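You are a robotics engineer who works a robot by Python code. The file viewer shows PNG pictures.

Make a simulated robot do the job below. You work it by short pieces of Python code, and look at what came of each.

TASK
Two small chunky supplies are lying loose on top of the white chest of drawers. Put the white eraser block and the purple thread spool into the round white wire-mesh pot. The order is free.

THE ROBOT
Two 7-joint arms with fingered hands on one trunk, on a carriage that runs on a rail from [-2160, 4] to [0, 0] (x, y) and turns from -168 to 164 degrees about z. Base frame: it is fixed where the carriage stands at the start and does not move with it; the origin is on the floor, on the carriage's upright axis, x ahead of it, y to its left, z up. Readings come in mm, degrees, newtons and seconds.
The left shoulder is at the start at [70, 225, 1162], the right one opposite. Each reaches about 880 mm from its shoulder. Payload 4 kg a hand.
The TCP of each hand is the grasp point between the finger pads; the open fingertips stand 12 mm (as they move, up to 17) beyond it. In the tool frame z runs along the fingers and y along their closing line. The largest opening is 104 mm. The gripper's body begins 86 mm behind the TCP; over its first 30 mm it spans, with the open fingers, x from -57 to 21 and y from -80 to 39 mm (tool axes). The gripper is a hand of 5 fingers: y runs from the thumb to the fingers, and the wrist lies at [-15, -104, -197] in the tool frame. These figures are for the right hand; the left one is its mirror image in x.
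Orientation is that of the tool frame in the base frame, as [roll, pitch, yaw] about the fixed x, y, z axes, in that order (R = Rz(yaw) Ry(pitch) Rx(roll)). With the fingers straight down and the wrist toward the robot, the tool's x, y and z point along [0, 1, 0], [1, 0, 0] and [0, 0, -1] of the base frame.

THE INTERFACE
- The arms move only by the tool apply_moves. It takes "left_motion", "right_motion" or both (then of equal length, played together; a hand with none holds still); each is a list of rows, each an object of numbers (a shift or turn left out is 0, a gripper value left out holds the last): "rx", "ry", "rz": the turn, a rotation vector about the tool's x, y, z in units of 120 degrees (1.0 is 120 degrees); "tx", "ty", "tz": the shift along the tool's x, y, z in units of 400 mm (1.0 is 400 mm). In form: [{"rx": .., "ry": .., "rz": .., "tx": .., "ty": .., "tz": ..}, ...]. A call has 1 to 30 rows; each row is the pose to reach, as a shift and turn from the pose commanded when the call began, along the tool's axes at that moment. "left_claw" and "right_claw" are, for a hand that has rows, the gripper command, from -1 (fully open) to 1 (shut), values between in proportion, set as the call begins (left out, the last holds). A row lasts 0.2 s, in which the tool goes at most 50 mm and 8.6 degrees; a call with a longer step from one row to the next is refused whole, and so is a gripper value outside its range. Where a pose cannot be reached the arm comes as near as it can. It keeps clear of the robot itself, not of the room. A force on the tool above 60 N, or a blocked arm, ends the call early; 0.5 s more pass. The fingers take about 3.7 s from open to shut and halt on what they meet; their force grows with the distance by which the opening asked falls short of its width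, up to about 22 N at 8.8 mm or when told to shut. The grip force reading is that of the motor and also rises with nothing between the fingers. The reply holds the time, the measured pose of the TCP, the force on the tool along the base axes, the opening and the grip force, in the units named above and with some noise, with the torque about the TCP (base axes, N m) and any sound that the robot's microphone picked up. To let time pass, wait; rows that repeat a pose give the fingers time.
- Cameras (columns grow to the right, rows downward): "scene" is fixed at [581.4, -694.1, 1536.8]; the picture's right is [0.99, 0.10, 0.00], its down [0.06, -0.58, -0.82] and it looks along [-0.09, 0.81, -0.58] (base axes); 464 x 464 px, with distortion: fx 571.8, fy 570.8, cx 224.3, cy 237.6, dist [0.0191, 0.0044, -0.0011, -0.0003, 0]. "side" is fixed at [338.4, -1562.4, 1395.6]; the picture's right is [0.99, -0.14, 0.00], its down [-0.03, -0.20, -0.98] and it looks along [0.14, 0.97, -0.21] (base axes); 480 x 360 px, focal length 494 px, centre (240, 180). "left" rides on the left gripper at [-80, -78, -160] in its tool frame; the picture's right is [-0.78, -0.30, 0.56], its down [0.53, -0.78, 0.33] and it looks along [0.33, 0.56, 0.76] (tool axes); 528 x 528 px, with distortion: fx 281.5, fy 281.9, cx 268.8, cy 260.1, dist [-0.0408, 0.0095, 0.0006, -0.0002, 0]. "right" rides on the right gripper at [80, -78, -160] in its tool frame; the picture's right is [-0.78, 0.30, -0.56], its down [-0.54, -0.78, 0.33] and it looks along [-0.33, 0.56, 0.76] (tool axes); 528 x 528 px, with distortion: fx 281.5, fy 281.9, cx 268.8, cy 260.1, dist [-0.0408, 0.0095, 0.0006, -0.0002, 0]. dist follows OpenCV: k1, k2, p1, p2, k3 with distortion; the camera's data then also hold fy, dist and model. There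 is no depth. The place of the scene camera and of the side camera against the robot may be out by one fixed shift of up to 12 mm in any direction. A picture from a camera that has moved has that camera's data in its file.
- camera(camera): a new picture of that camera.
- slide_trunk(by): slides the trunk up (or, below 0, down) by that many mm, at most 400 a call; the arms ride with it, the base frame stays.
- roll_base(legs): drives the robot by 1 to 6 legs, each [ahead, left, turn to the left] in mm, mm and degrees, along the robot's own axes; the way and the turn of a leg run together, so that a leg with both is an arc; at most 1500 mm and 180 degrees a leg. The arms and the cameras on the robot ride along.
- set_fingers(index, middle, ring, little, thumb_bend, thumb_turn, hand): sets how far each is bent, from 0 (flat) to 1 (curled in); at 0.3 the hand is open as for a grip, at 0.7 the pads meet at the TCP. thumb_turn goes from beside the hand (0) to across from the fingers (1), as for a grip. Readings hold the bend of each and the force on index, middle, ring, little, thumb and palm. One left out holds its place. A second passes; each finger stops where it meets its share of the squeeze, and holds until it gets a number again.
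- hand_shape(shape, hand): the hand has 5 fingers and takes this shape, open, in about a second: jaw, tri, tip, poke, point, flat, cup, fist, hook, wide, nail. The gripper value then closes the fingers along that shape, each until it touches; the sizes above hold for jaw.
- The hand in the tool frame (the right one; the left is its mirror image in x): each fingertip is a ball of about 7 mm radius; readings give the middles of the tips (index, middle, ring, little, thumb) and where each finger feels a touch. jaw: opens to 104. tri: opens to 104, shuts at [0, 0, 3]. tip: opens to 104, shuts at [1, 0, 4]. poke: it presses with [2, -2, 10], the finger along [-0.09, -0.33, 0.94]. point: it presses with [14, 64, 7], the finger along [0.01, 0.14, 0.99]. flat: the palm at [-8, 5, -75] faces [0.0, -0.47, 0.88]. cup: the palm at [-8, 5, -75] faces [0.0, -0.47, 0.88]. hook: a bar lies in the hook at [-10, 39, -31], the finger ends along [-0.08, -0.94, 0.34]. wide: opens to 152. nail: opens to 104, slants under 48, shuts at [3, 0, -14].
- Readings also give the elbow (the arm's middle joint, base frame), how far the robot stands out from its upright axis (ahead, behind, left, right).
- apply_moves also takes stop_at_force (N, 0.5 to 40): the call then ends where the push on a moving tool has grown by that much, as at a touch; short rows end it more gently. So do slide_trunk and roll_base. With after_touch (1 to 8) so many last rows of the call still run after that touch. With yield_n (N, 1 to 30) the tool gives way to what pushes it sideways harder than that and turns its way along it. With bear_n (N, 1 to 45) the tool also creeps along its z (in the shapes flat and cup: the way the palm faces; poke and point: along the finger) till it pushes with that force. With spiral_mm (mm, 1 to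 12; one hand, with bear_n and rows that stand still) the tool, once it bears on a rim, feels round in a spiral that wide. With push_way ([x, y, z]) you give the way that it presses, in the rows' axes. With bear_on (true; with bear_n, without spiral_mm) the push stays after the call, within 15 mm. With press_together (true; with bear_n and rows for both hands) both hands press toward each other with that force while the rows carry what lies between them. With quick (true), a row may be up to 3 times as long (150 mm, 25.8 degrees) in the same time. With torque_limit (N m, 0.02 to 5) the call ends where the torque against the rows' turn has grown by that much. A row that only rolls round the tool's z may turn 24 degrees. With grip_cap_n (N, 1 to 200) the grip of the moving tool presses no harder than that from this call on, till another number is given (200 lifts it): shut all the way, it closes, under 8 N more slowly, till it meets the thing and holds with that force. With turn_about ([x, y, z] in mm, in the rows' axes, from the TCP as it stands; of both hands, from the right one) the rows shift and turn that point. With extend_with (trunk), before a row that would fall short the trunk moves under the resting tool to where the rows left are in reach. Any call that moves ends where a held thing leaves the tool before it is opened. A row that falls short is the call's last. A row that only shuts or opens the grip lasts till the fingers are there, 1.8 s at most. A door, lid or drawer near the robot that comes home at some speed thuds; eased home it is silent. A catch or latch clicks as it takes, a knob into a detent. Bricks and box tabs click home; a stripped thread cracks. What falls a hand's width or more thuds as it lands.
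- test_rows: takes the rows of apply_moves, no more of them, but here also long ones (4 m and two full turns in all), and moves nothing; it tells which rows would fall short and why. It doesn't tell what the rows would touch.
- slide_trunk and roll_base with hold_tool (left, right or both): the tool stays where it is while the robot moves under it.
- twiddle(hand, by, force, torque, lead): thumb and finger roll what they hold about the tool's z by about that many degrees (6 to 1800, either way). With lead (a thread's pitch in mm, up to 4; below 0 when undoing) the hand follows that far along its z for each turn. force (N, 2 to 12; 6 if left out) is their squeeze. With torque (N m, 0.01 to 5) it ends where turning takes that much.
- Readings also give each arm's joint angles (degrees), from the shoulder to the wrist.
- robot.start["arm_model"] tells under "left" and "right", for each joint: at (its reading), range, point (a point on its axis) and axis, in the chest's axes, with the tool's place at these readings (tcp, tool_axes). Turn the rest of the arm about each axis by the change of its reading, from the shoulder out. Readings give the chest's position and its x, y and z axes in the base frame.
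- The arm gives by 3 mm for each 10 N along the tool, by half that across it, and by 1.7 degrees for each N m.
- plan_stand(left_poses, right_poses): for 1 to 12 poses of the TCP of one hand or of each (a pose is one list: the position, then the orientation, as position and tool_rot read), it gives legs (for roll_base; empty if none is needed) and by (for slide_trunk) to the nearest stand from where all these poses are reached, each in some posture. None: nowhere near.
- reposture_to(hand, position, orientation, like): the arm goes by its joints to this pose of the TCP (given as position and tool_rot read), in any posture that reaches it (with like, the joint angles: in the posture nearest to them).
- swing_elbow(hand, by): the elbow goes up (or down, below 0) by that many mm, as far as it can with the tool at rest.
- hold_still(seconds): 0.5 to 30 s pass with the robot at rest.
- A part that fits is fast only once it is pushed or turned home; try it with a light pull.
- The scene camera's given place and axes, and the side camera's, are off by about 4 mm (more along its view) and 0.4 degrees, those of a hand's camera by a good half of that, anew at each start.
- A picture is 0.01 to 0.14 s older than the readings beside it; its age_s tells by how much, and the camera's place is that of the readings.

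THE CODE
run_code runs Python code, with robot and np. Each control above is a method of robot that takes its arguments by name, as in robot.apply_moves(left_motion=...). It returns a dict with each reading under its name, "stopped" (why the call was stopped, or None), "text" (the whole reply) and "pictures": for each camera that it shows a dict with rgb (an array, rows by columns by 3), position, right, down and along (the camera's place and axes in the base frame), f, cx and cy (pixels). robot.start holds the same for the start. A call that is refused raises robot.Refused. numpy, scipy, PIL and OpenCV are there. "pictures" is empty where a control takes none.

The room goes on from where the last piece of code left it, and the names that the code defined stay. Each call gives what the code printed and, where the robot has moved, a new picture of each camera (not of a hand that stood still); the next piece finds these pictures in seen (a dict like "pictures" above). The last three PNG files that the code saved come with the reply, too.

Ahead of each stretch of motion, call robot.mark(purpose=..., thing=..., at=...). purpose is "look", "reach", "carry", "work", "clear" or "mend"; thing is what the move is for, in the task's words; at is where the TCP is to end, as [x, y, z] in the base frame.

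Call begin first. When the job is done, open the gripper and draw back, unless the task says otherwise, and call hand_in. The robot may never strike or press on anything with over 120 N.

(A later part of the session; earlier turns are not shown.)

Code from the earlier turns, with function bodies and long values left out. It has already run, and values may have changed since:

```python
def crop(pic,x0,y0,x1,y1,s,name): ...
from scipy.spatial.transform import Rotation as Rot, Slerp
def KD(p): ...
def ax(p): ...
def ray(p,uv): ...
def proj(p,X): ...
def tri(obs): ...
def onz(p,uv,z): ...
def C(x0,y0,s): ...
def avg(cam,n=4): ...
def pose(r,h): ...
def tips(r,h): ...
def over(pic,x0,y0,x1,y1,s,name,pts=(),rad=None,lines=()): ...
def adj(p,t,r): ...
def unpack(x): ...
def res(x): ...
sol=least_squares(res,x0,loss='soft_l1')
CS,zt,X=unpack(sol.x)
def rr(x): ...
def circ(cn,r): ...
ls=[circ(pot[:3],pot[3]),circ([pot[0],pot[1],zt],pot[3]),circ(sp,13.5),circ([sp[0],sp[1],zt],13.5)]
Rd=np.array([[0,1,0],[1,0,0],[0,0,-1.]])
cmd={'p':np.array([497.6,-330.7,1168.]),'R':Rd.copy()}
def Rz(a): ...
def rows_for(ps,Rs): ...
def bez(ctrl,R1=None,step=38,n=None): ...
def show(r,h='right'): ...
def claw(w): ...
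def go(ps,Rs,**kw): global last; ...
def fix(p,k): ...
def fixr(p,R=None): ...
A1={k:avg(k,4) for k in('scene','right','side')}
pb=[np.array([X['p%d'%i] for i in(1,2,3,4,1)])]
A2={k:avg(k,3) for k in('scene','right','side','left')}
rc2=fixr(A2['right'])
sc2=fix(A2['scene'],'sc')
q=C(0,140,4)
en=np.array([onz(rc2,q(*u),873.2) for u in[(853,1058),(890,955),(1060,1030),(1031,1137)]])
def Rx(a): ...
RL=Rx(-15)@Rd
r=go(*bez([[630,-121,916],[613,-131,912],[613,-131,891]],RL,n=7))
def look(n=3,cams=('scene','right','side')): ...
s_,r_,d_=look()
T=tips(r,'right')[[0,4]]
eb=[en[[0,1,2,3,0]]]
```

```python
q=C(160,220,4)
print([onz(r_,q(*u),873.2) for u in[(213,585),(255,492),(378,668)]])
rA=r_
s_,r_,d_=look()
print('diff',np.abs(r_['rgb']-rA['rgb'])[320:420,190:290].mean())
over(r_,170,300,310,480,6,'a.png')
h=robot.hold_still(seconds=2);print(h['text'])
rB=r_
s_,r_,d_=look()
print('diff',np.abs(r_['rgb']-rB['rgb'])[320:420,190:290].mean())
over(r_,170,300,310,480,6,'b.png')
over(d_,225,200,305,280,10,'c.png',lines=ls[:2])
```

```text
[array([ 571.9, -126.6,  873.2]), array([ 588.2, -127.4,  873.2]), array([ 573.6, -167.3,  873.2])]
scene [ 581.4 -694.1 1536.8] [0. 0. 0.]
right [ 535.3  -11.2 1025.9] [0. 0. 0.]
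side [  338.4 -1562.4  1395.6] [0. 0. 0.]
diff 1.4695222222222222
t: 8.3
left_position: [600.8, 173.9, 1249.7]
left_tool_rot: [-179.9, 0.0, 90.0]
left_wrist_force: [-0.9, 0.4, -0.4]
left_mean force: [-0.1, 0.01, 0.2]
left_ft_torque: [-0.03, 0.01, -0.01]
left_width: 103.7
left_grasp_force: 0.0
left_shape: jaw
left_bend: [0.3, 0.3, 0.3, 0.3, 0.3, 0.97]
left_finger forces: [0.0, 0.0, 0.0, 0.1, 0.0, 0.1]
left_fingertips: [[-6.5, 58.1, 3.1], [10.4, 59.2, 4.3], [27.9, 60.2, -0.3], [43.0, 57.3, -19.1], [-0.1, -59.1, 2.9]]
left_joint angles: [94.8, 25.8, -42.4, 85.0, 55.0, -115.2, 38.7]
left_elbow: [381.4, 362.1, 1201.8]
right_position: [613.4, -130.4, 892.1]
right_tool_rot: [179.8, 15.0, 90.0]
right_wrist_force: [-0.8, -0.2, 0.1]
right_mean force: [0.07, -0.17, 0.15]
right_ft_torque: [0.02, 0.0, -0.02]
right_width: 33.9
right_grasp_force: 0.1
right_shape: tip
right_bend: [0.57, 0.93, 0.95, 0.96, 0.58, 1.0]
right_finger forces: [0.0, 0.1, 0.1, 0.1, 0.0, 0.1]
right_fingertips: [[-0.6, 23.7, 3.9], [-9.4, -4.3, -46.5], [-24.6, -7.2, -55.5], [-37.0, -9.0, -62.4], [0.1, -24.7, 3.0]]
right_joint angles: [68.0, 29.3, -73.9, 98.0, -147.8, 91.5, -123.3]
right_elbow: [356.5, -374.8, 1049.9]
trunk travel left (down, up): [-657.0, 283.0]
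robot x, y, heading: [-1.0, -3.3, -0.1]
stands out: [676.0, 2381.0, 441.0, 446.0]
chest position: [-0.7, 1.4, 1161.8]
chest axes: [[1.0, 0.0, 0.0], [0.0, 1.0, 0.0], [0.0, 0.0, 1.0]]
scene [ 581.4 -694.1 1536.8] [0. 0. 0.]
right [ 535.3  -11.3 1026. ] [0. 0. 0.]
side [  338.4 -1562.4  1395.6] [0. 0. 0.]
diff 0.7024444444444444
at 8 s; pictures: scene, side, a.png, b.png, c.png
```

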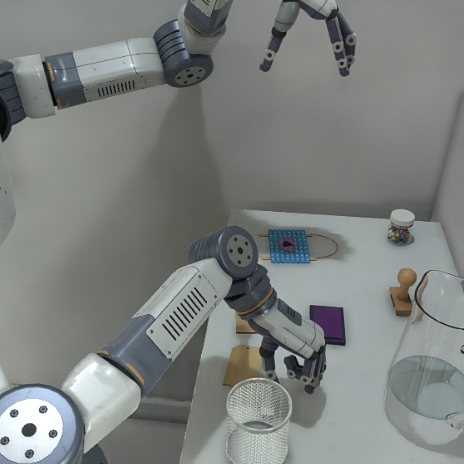

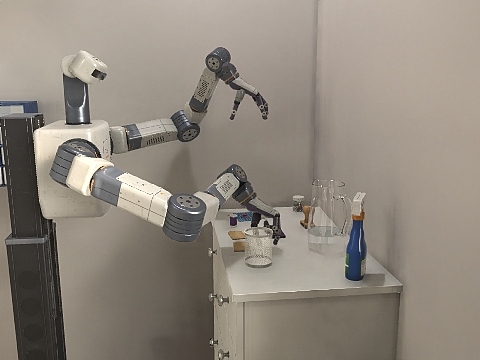

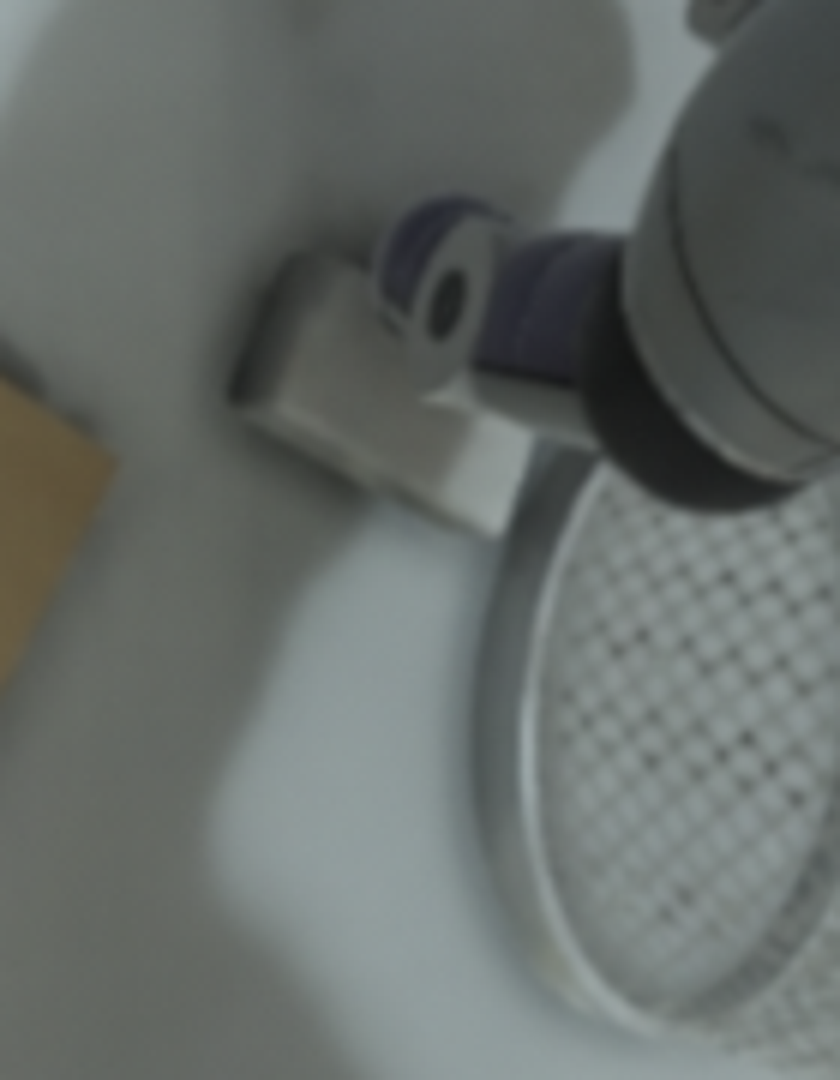

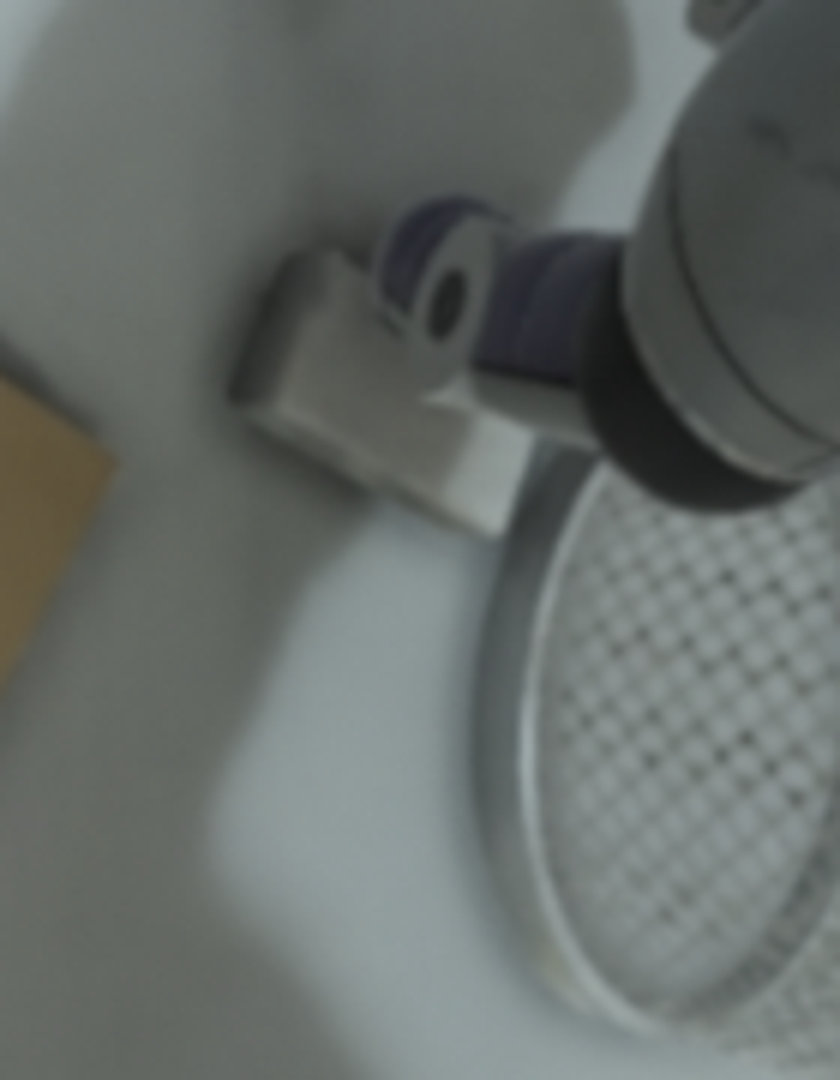

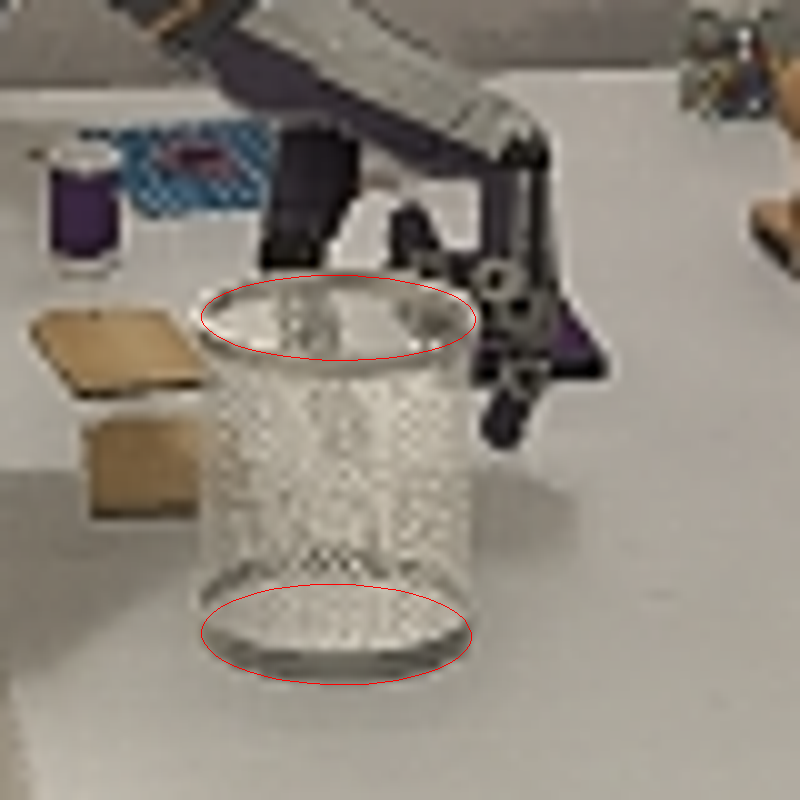

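```python
q=C(170,300,6)
cn=np.array([onz(r_,q(*u),873.2) for u in[(275,405),(330,255),(500,533)]]);print(cn)
en=np.array([cn[0],cn[1],cn[1]+cn[2]-cn[0],cn[2]]);print(en.mean(0))
RL=Rx(-30)@Rd
t=robot.test_rows(right_motion=rows_for([[582,-143,890],[582,-143,872],[582,-135,985],[570,-221,985],[570,-221,945]],[RL]*3+[Rx(-15)@Rd]*2))['text'];print(t)
if t.startswith('every'):
    robot.mark(purpose='reach',thing='white eraser block',at=[582,-144,873])
    r=go(*bez([[596,-135,898],[582,-144,898],[582,-144,887]],RL,n=6))
    print(tips(r,'right').round(1))
    s_,r_,d_=look()
    T=tips(r,'right')[[0,4]]
    eb=[en[[0,1,2,3,0]]]
    over(r_,160,200,400,500,4,'a.png',list(T),7,lines=eb)
    over(s_,200,280,340,464,6,'b.png',T,7,lines=eb+ls[:1])
```

```text
[[ 572.  -128.9  873.2]
 [ 588.8 -128.2  873.2]
 [ 572.  -166.7  873.2]]
[ 580.4  -147.45  873.2 ]
every row is in reach
right fingertips at the last pose, as now bent (base frame): [[594.0, -222.0, 941.0], [566.0, -218.0, 993.0], [563.0, -231.0, 1005.0], [561.0, -241.0, 1015.0], [545.0, -222.0, 942.0]]
stopped: None t 9.8
  right_position [583.2, -144.1, 887.0]
  right_tool_rot [-179.9, 30.0, 90.1]
  right_wrist_force [0.3, 0.4, -1.0]
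  right_ft_torque [0.02, 0.0, -0.02]
  right_width 33.9
  right_grasp_force 0.0
  right_shape tip
  right_bend [0.57, 0.93, 0.95, 0.96, 0.58, 1.0]
  right_finger forces [0.1, 0.1, 0.0, 0.0, 0.1, 0.1]
  right_fingertips [[-0.6, 23.7, 3.9], [-9.4, -4.3, -46.5], [-24.6, -7.2, -55.5], [-37.0, -9.0, -62.4], [0.1, -24.7, 3.0]]
  right_joint angles [76.5, 26.9, -89.8, 101.0, -147.3, 100.5, -118.8]
  right_elbow [373.8, -360.7, 1088.9]
  right joints allow a turn about the tool's z of [120.0, -50.0]
[[ 606.9 -146.5  883.9]
 [ 579.  -129.   932. ]
 [ 576.1 -137.7  947.4]
 [ 574.3 -145.   959.6]
 [ 558.5 -145.5  884.4]]
scene [ 581.4 -694.1 1536.8] [0. 0. 0.]
right [503.9   6.  986.3] [0. 0. 0.]
side [  338.4 -1562.4  1395.6] [0. 0. 0.]
at 10 s; pictures: scene, right, side, a.png, b.png
```

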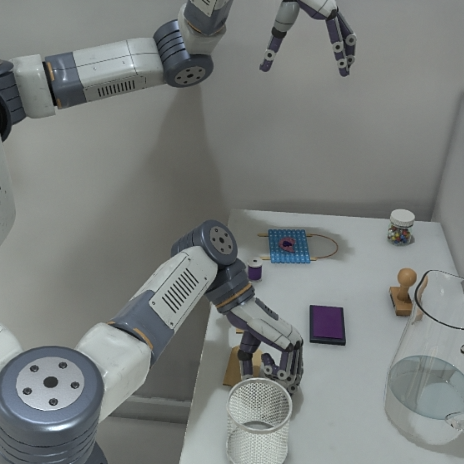

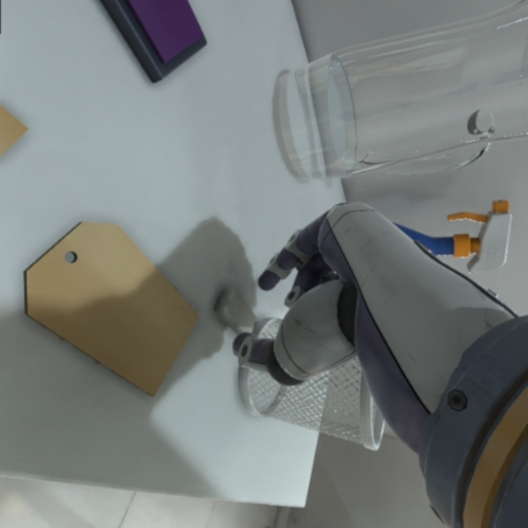

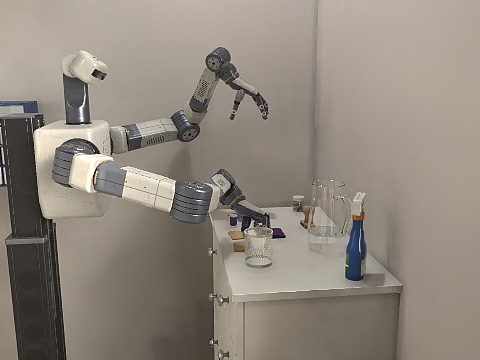

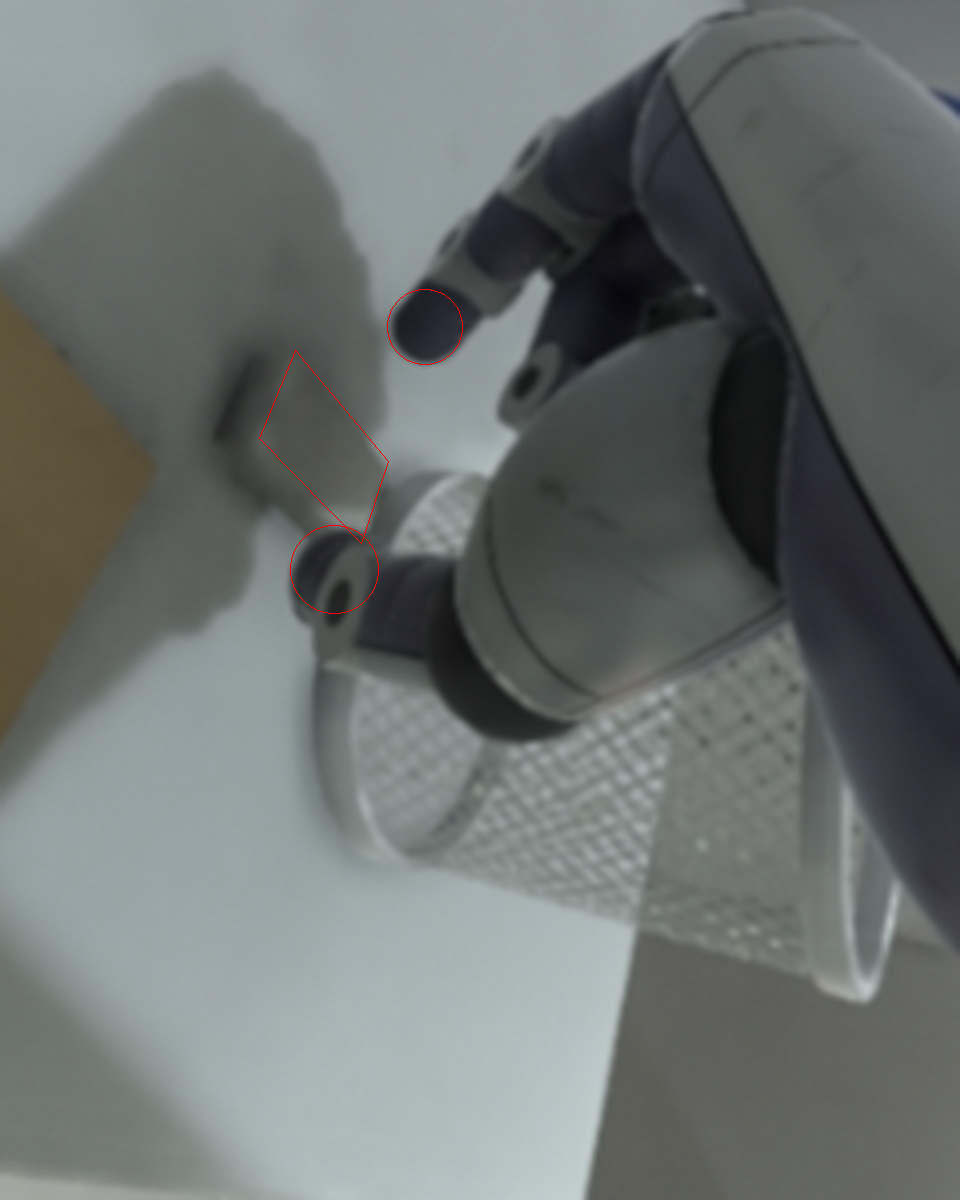

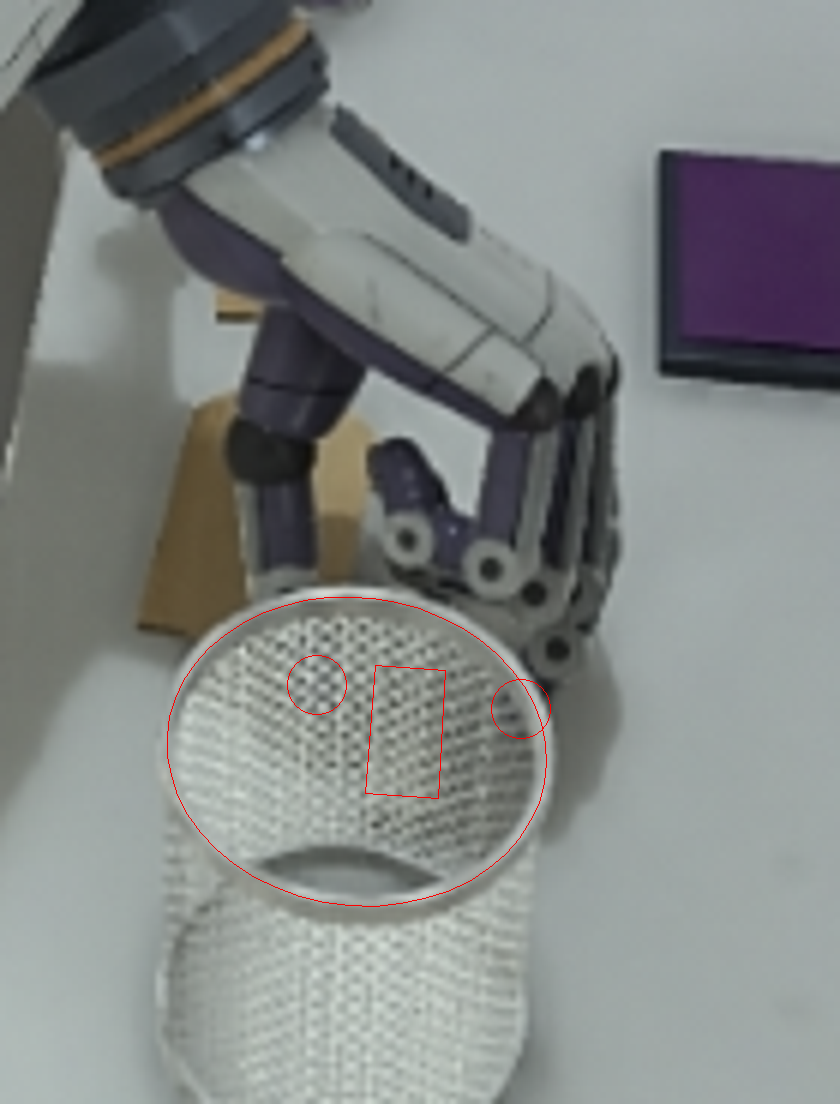

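```python
ps=[[580.5,-144.5,z] for z in(882,878,875.5,874,872.8,871.6,870.4,869.2)]
r=go(ps,[RL]*len(ps),stop_at_force=2.5)
print(tips(r,'right').round(1))
s_,r_,d_=look()
over(r_,160,220,340,420,6,'a.png',list(tips(r,'right')[[0,4]]),7,lines=eb)
```

```text
stopped: stopped in row 8 (right hand): the force on the tool changed by as much as was asked; the commanded pose now lies on the row's line, as far along as the tool got t 12.1
  right_position [579.3, -144.6, 871.6]
  right_tool_rot [-179.9, 30.0, 90.2]
  right_wrist_force [-0.7, -0.2, 0.4]
  right_ft_torque [0.01, -0.01, 0.01]
  right_width 35.2
  right_grasp_force 0.1
  right_shape tip
  right_bend [0.57, 0.93, 0.95, 0.96, 0.57, 1.0]
  right_finger forces [0.2, 0.0, 0.0, 0.1, 0.4, 0.0]
  right_fingertips [[-0.6, 23.7, 3.9], [-9.4, -4.3, -46.5], [-24.6, -7.2, -55.5], [-37.0, -9.0, -62.4], [0.1, -24.7, 3.0]]
  right_joint angles [80.7, 26.4, -97.6, 100.5, -143.9, 96.6, -113.5]
  right_elbow [378.5, -355.3, 1109.5]
  right joints allow a turn about the tool's z of [120.0, -50.0]
[[ 603.  -147.   868.5]
 [ 575.  -129.5  916.6]
 [ 572.2 -138.2  932. ]
 [ 570.4 -145.5  944.2]
 [ 554.6 -146.1  869. ]]
scene [ 581.4 -694.1 1536.8] [0. 0. 0.]
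right [502.    5.8 970.3] [0. 0. 0.]
side [  338.4 -1562.4  1395.6] [0. 0. 0.]
at 12 s; pictures: scene, right, side, a.png
```

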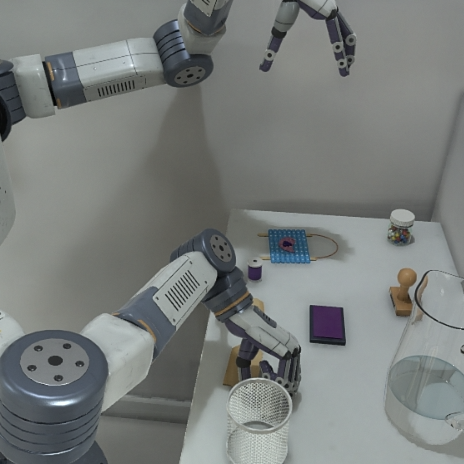

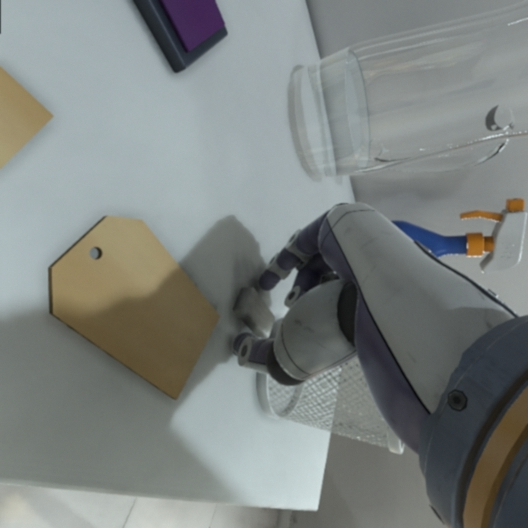

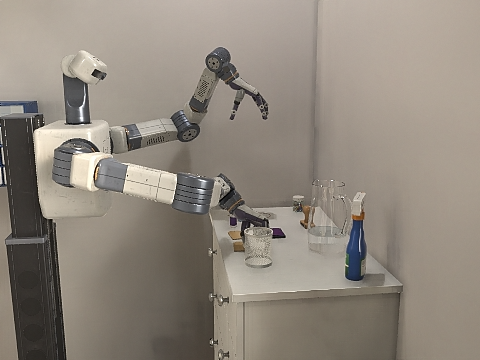

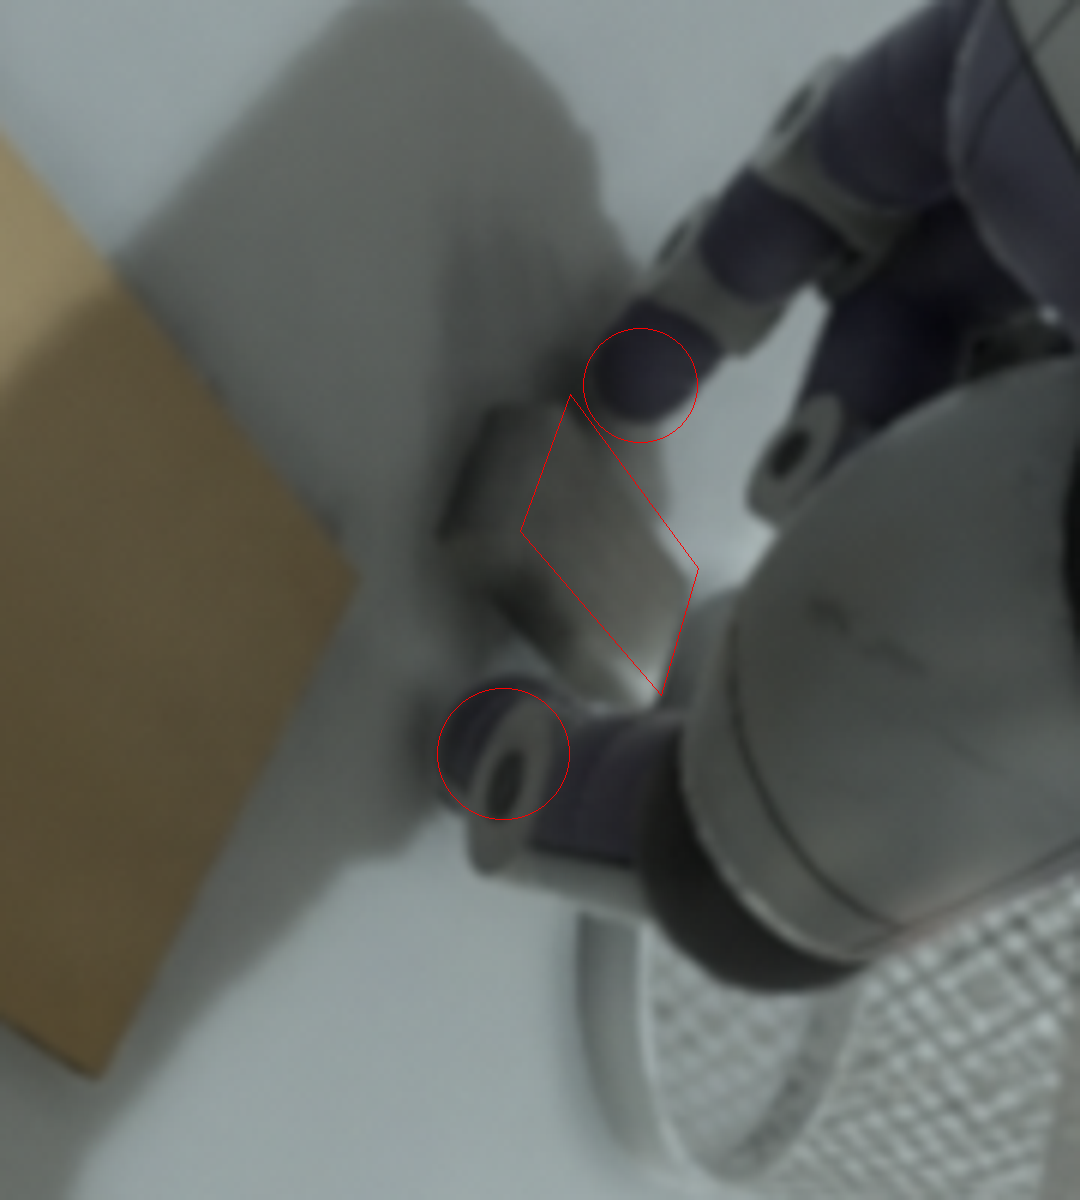

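```python
r=go([cmd['p']+[0.5,0,0.5]],[RL],right_claw=1,grip_cap_n=8)
s_,r_,d_=look()
over(r_,160,220,340,420,6,'a.png',list(tips(r,'right')[[0,4]]),7,lines=eb)
```

```text
stopped: None t 13.8
  right_position [579.1, -144.8, 872.0]
  right_tool_rot [180.0, 30.0, 90.0]
  right_wrist_force [-0.2, -0.2, 2.1]
  right_ft_torque [-0.02, -0.02, -0.02]
  right_width 14.3
  right_grasp_force 4.8
  right_shape tip
  right_bend [0.64, 0.96, 0.98, 1.0, 0.64, 1.0]
  right_finger forces [5.3, 0.1, 0.1, 0.0, 3.4, 0.0]
  right_fingertips [[0.6, 14.2, 4.3], [-9.2, -4.3, -52.1], [-24.8, -6.7, -60.0], [-36.4, -8.3, -65.8], [0.0, -16.7, 2.7]]
  right_touch [[2.0, 11.1, 7.0], None, None, None, [0.6, -11.2, 2.5]]
  right_joint angles [80.7, 26.4, -97.6, 100.6, -143.9, 96.6, -113.5]
  right_elbow [378.5, -355.3, 1109.5]
  right joints allow a turn about the tool's z of [120.0, -50.0]
scene [ 581.4 -694.1 1536.8] [0. 0. 0.]
right [501.9   5.7 970.5] [0. 0. 0.]
side [  338.4 -1562.4  1395.6] [0. 0. 0.]
at 14 s; pictures: scene, right, side, a.png
```

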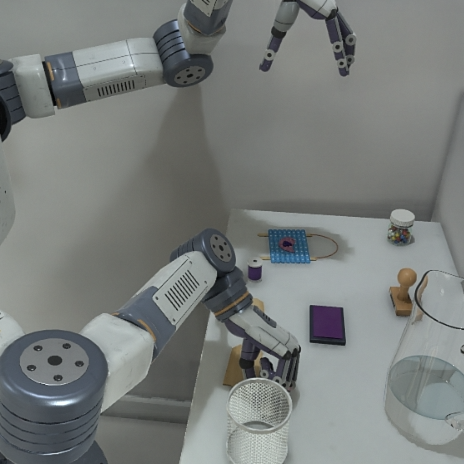

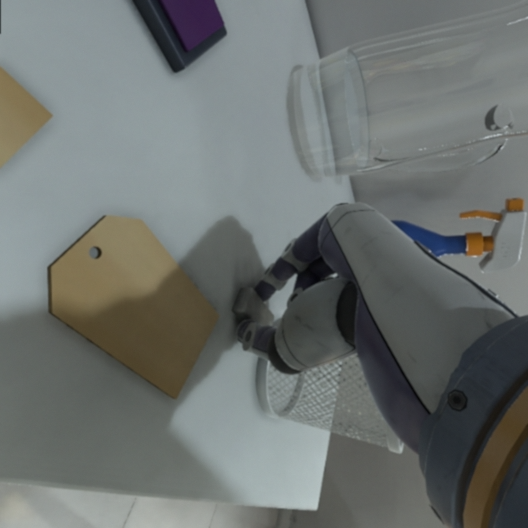

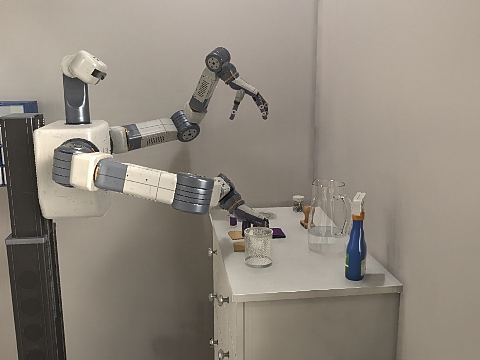

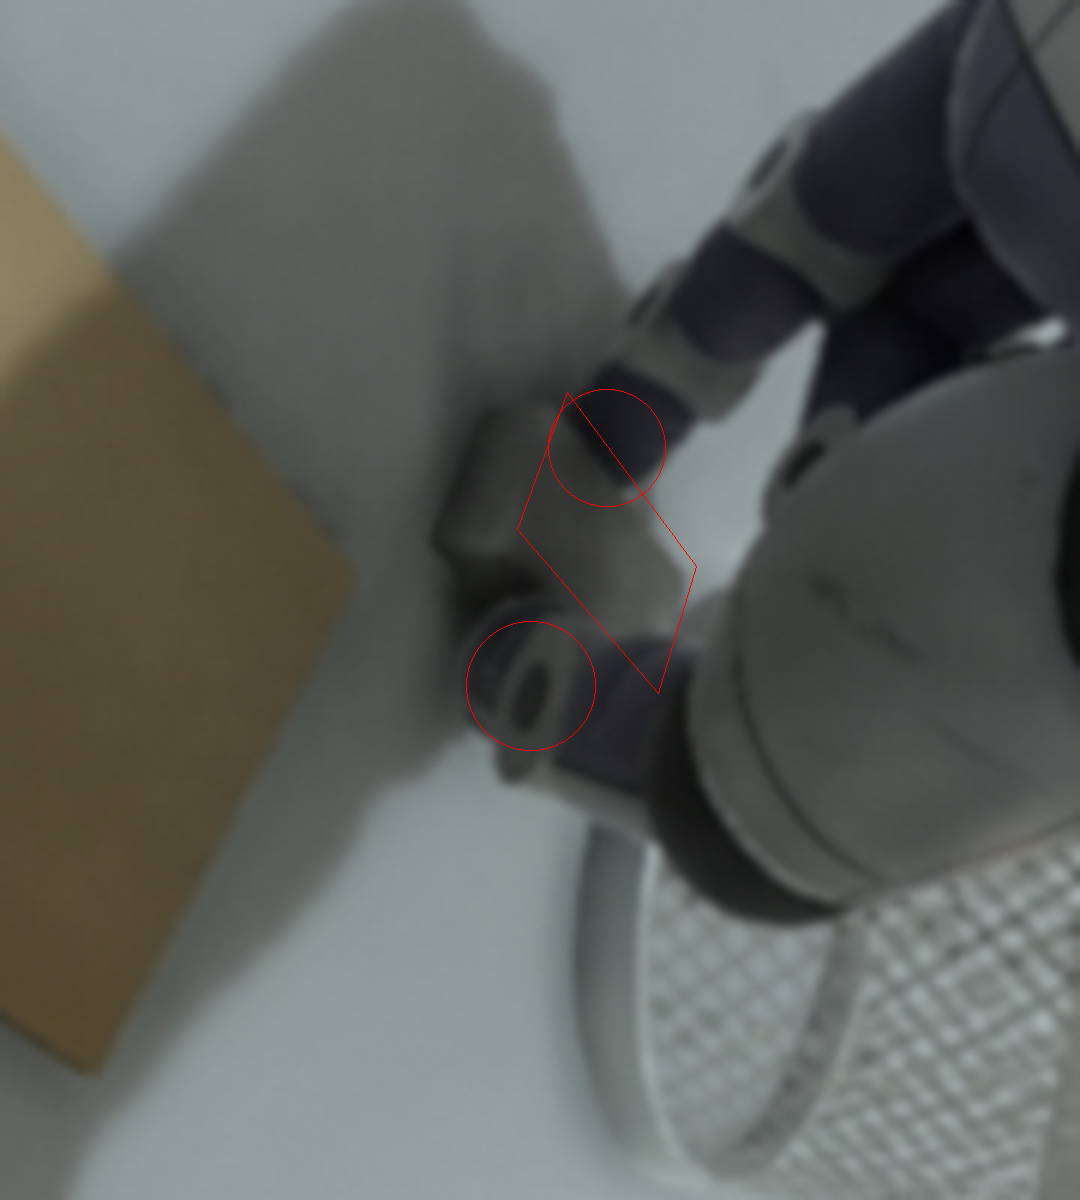

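```python
R20=Rx(-20)@Rd
ps,Rs=bez([[580,-139,925],[580,-122,1005],[574,-165,1015],[569,-220,1010],[569,-220,980]],R20,n=14)
print(ps.round(0))
ok=all(p[1]>-148 or p[2]>979 for p in ps)
if ok:
    robot.mark(purpose='carry',thing='white eraser block',at=[569,-220,945])
    r=go(ps,Rs)
    s_,r_,d_=look()
    T=tips(r,'right')[[0,4]]
    over(r_,120,200,380,480,4,'a.png',list(T),7,lines=ls[:2])
    over(s_,190,280,330,464,6,'b.png',T,7,lines=ls[:1])
    over(d_,220,175,300,275,11,'c.png',T,7,lines=ls[:1])
```

```text
[[ 580. -144.  875.]
 [ 580. -143.  883.]
 [ 580. -142.  896.]
 [ 580. -140.  912.]
 [ 580. -139.  931.]
 [ 579. -140.  951.]
 [ 578. -145.  972.]
 [ 576. -156.  990.]
 [ 574. -173. 1001.]
 [ 572. -192. 1003.]
 [ 570. -207.  999.]
 [ 569. -217.  991.]
 [ 569. -220.  983.]
 [ 569. -220.  980.]]
stopped: None t 17.0
  right_position [570.4, -219.8, 980.0]
  right_tool_rot [179.8, 20.0, 89.9]
  right_wrist_force [-1.2, -0.1, -0.2]
  right_ft_torque [-0.01, -0.01, -0.01]
  right_width 15.1
  right_grasp_force 3.7
  right_shape tip
  right_bend [0.63, 0.98, 1.0, 1.0, 0.64, 1.0]
  right_finger forces [2.9, 0.0, 0.0, 0.1, 3.0, 0.1]
  right_fingertips [[0.1, 14.0, 3.9], [-7.3, -2.9, -55.0], [-24.9, -4.8, -60.9], [-37.0, -6.3, -67.9], [0.0, -16.7, 2.7]]
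  right_touch [[-0.3, 8.1, 4.1], None, None, None, [0.3, -10.4, 3.1]]
  right_joint angles [88.8, 45.4, -87.2, 112.6, -131.6, 92.7, -121.4]
  right_elbow [325.7, -452.9, 1158.1]
  right joints allow a turn about the tool's z of [300.0, -40.0]
scene [ 581.4 -694.1 1536.8] [0. 0. 0.]
right [ 491.5  -89.1 1102.8] [0. 0. 0.]
side [  338.4 -1562.4  1395.6] [0. 0. 0.]
at 17 s; pictures: scene, right, side, a.png, b.png, c.png
```

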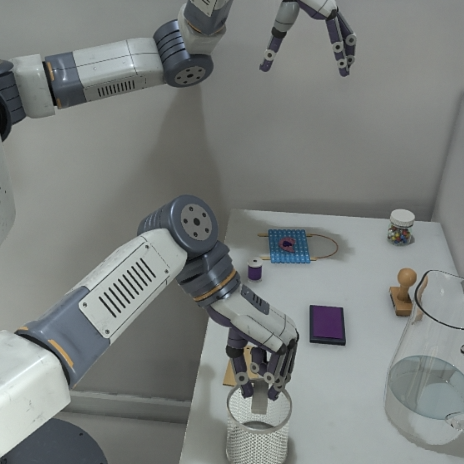

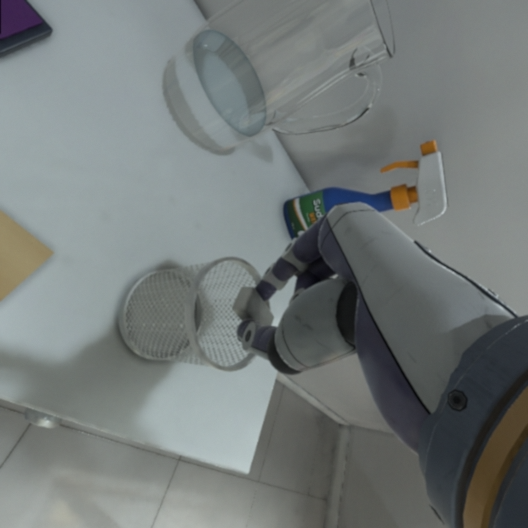

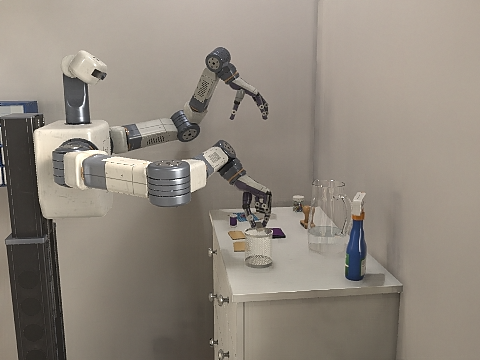

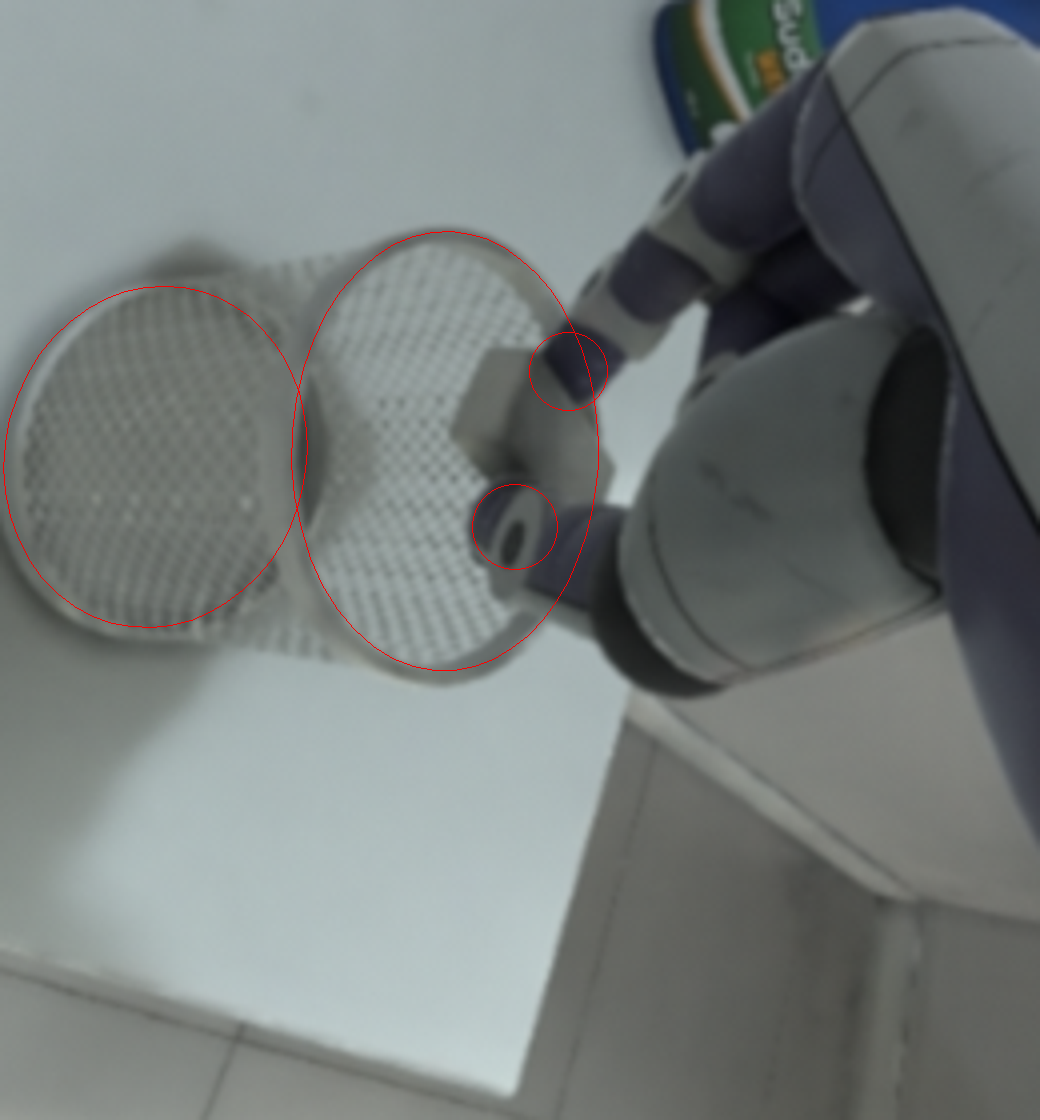

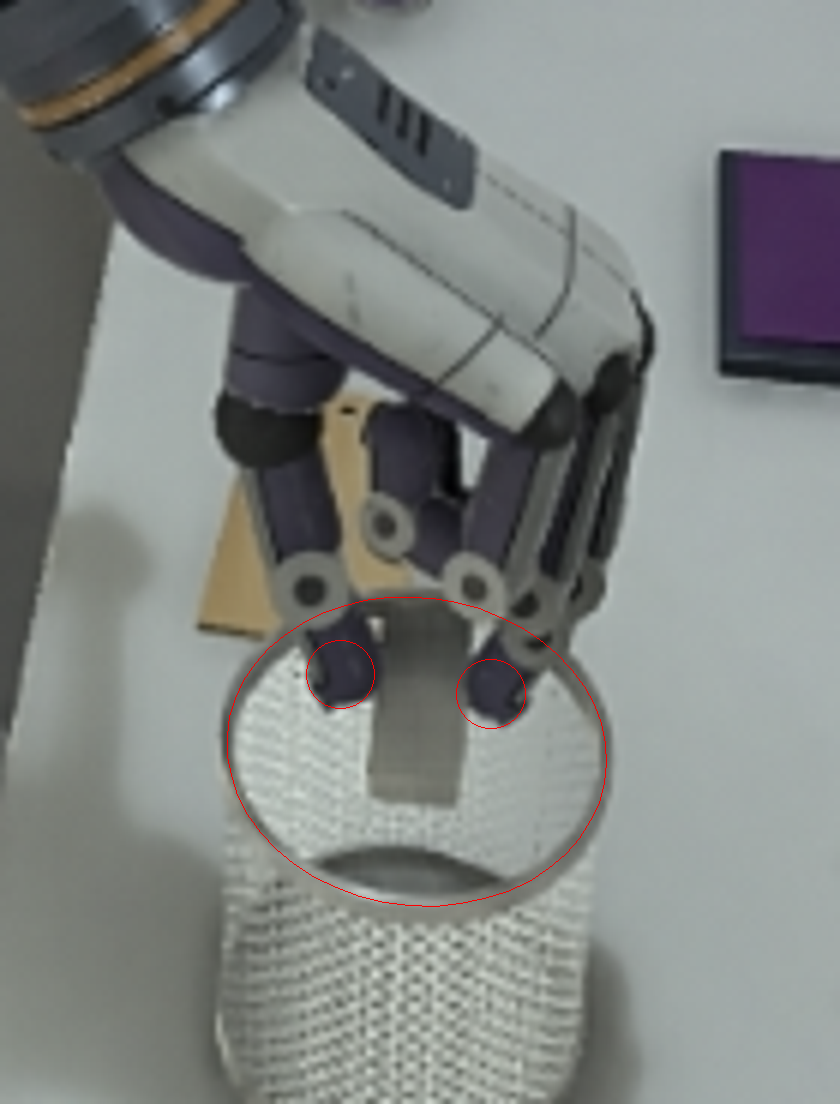

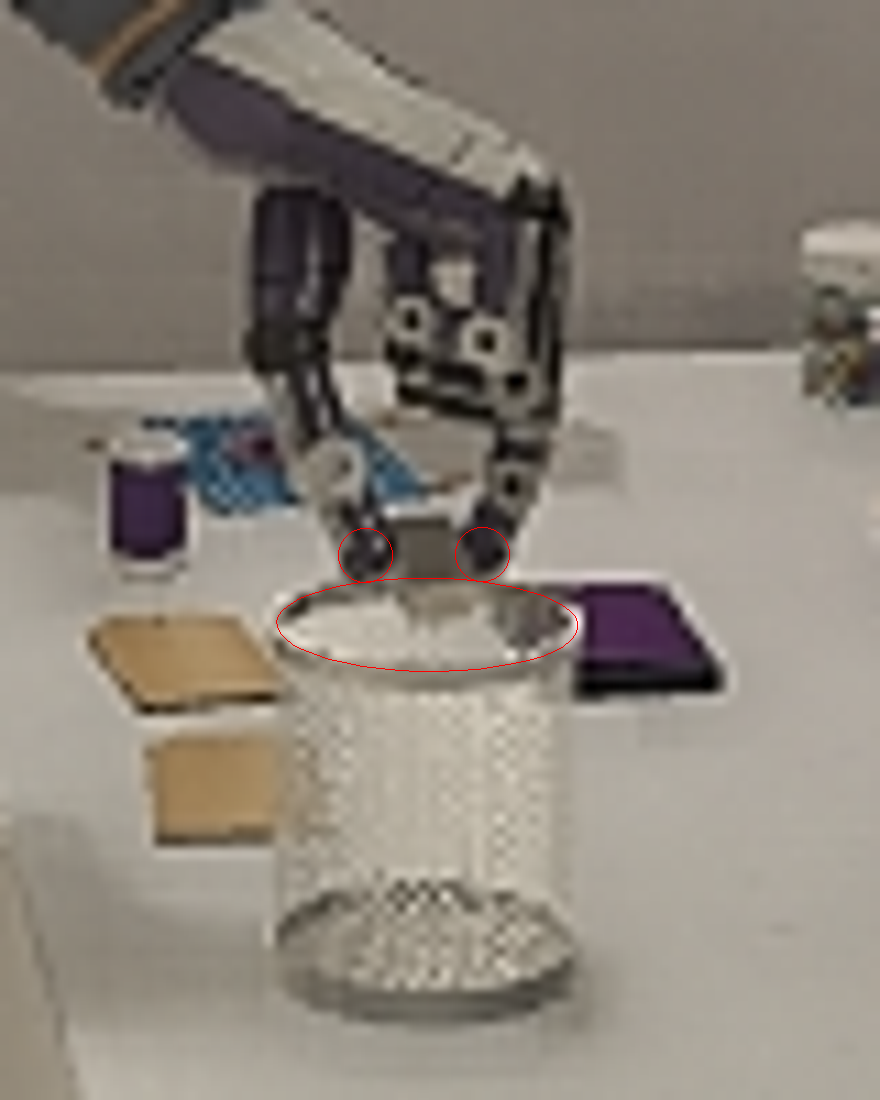

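```python
ps=[[570,-221,z] for z in(974,964,955,949,945)]
r=go(ps,[R20]*len(ps),stop_at_force=3)
s_,r_,d_=look()
T=tips(r,'right')[[0,4]]
over(r_,140,220,340,420,5,'a.png')
over(s_,200,330,320,464,7,'b.png')
over(d_,230,195,290,275,12,'c.png')
```

```text
stopped: None t 18.9
  right_position [571.9, -221.4, 945.5]
  right_tool_rot [179.8, 20.0, 89.9]
  right_wrist_force [-0.3, 0.4, 0.4]
  right_ft_torque [0.02, 0.03, 0.0]
  right_width 14.8
  right_grasp_force 3.7
  right_shape tip
  right_bend [0.63, 0.98, 1.0, 1.0, 0.64, 1.0]
  right_finger forces [3.1, 0.0, 0.0, 0.0, 3.1, 0.0]
  right_fingertips [[0.1, 14.0, 3.9], [-7.3, -2.9, -55.0], [-24.9, -4.8, -60.9], [-35.6, -6.4, -67.1], [0.0, -16.7, 2.7]]
  right_touch [[0.2, 8.5, 4.3], None, None, None, [-0.3, -10.5, 3.2]]
  right_joint angles [85.6, 45.5, -89.3, 112.2, -135.3, 89.9, -119.5]
  right_elbow [320.2, -451.0, 1143.2]
  right joints allow a turn about the tool's z of [300.0, -40.0]
scene [ 581.4 -694.1 1536.8] [0. 0. 0.]
right [ 492.9  -90.  1068.1] [0. 0. 0.]
side [  338.4 -1562.4  1395.6] [0. 0. 0.]
at 19 s; pictures: scene, right, side, a.png, b.png, c.png
```

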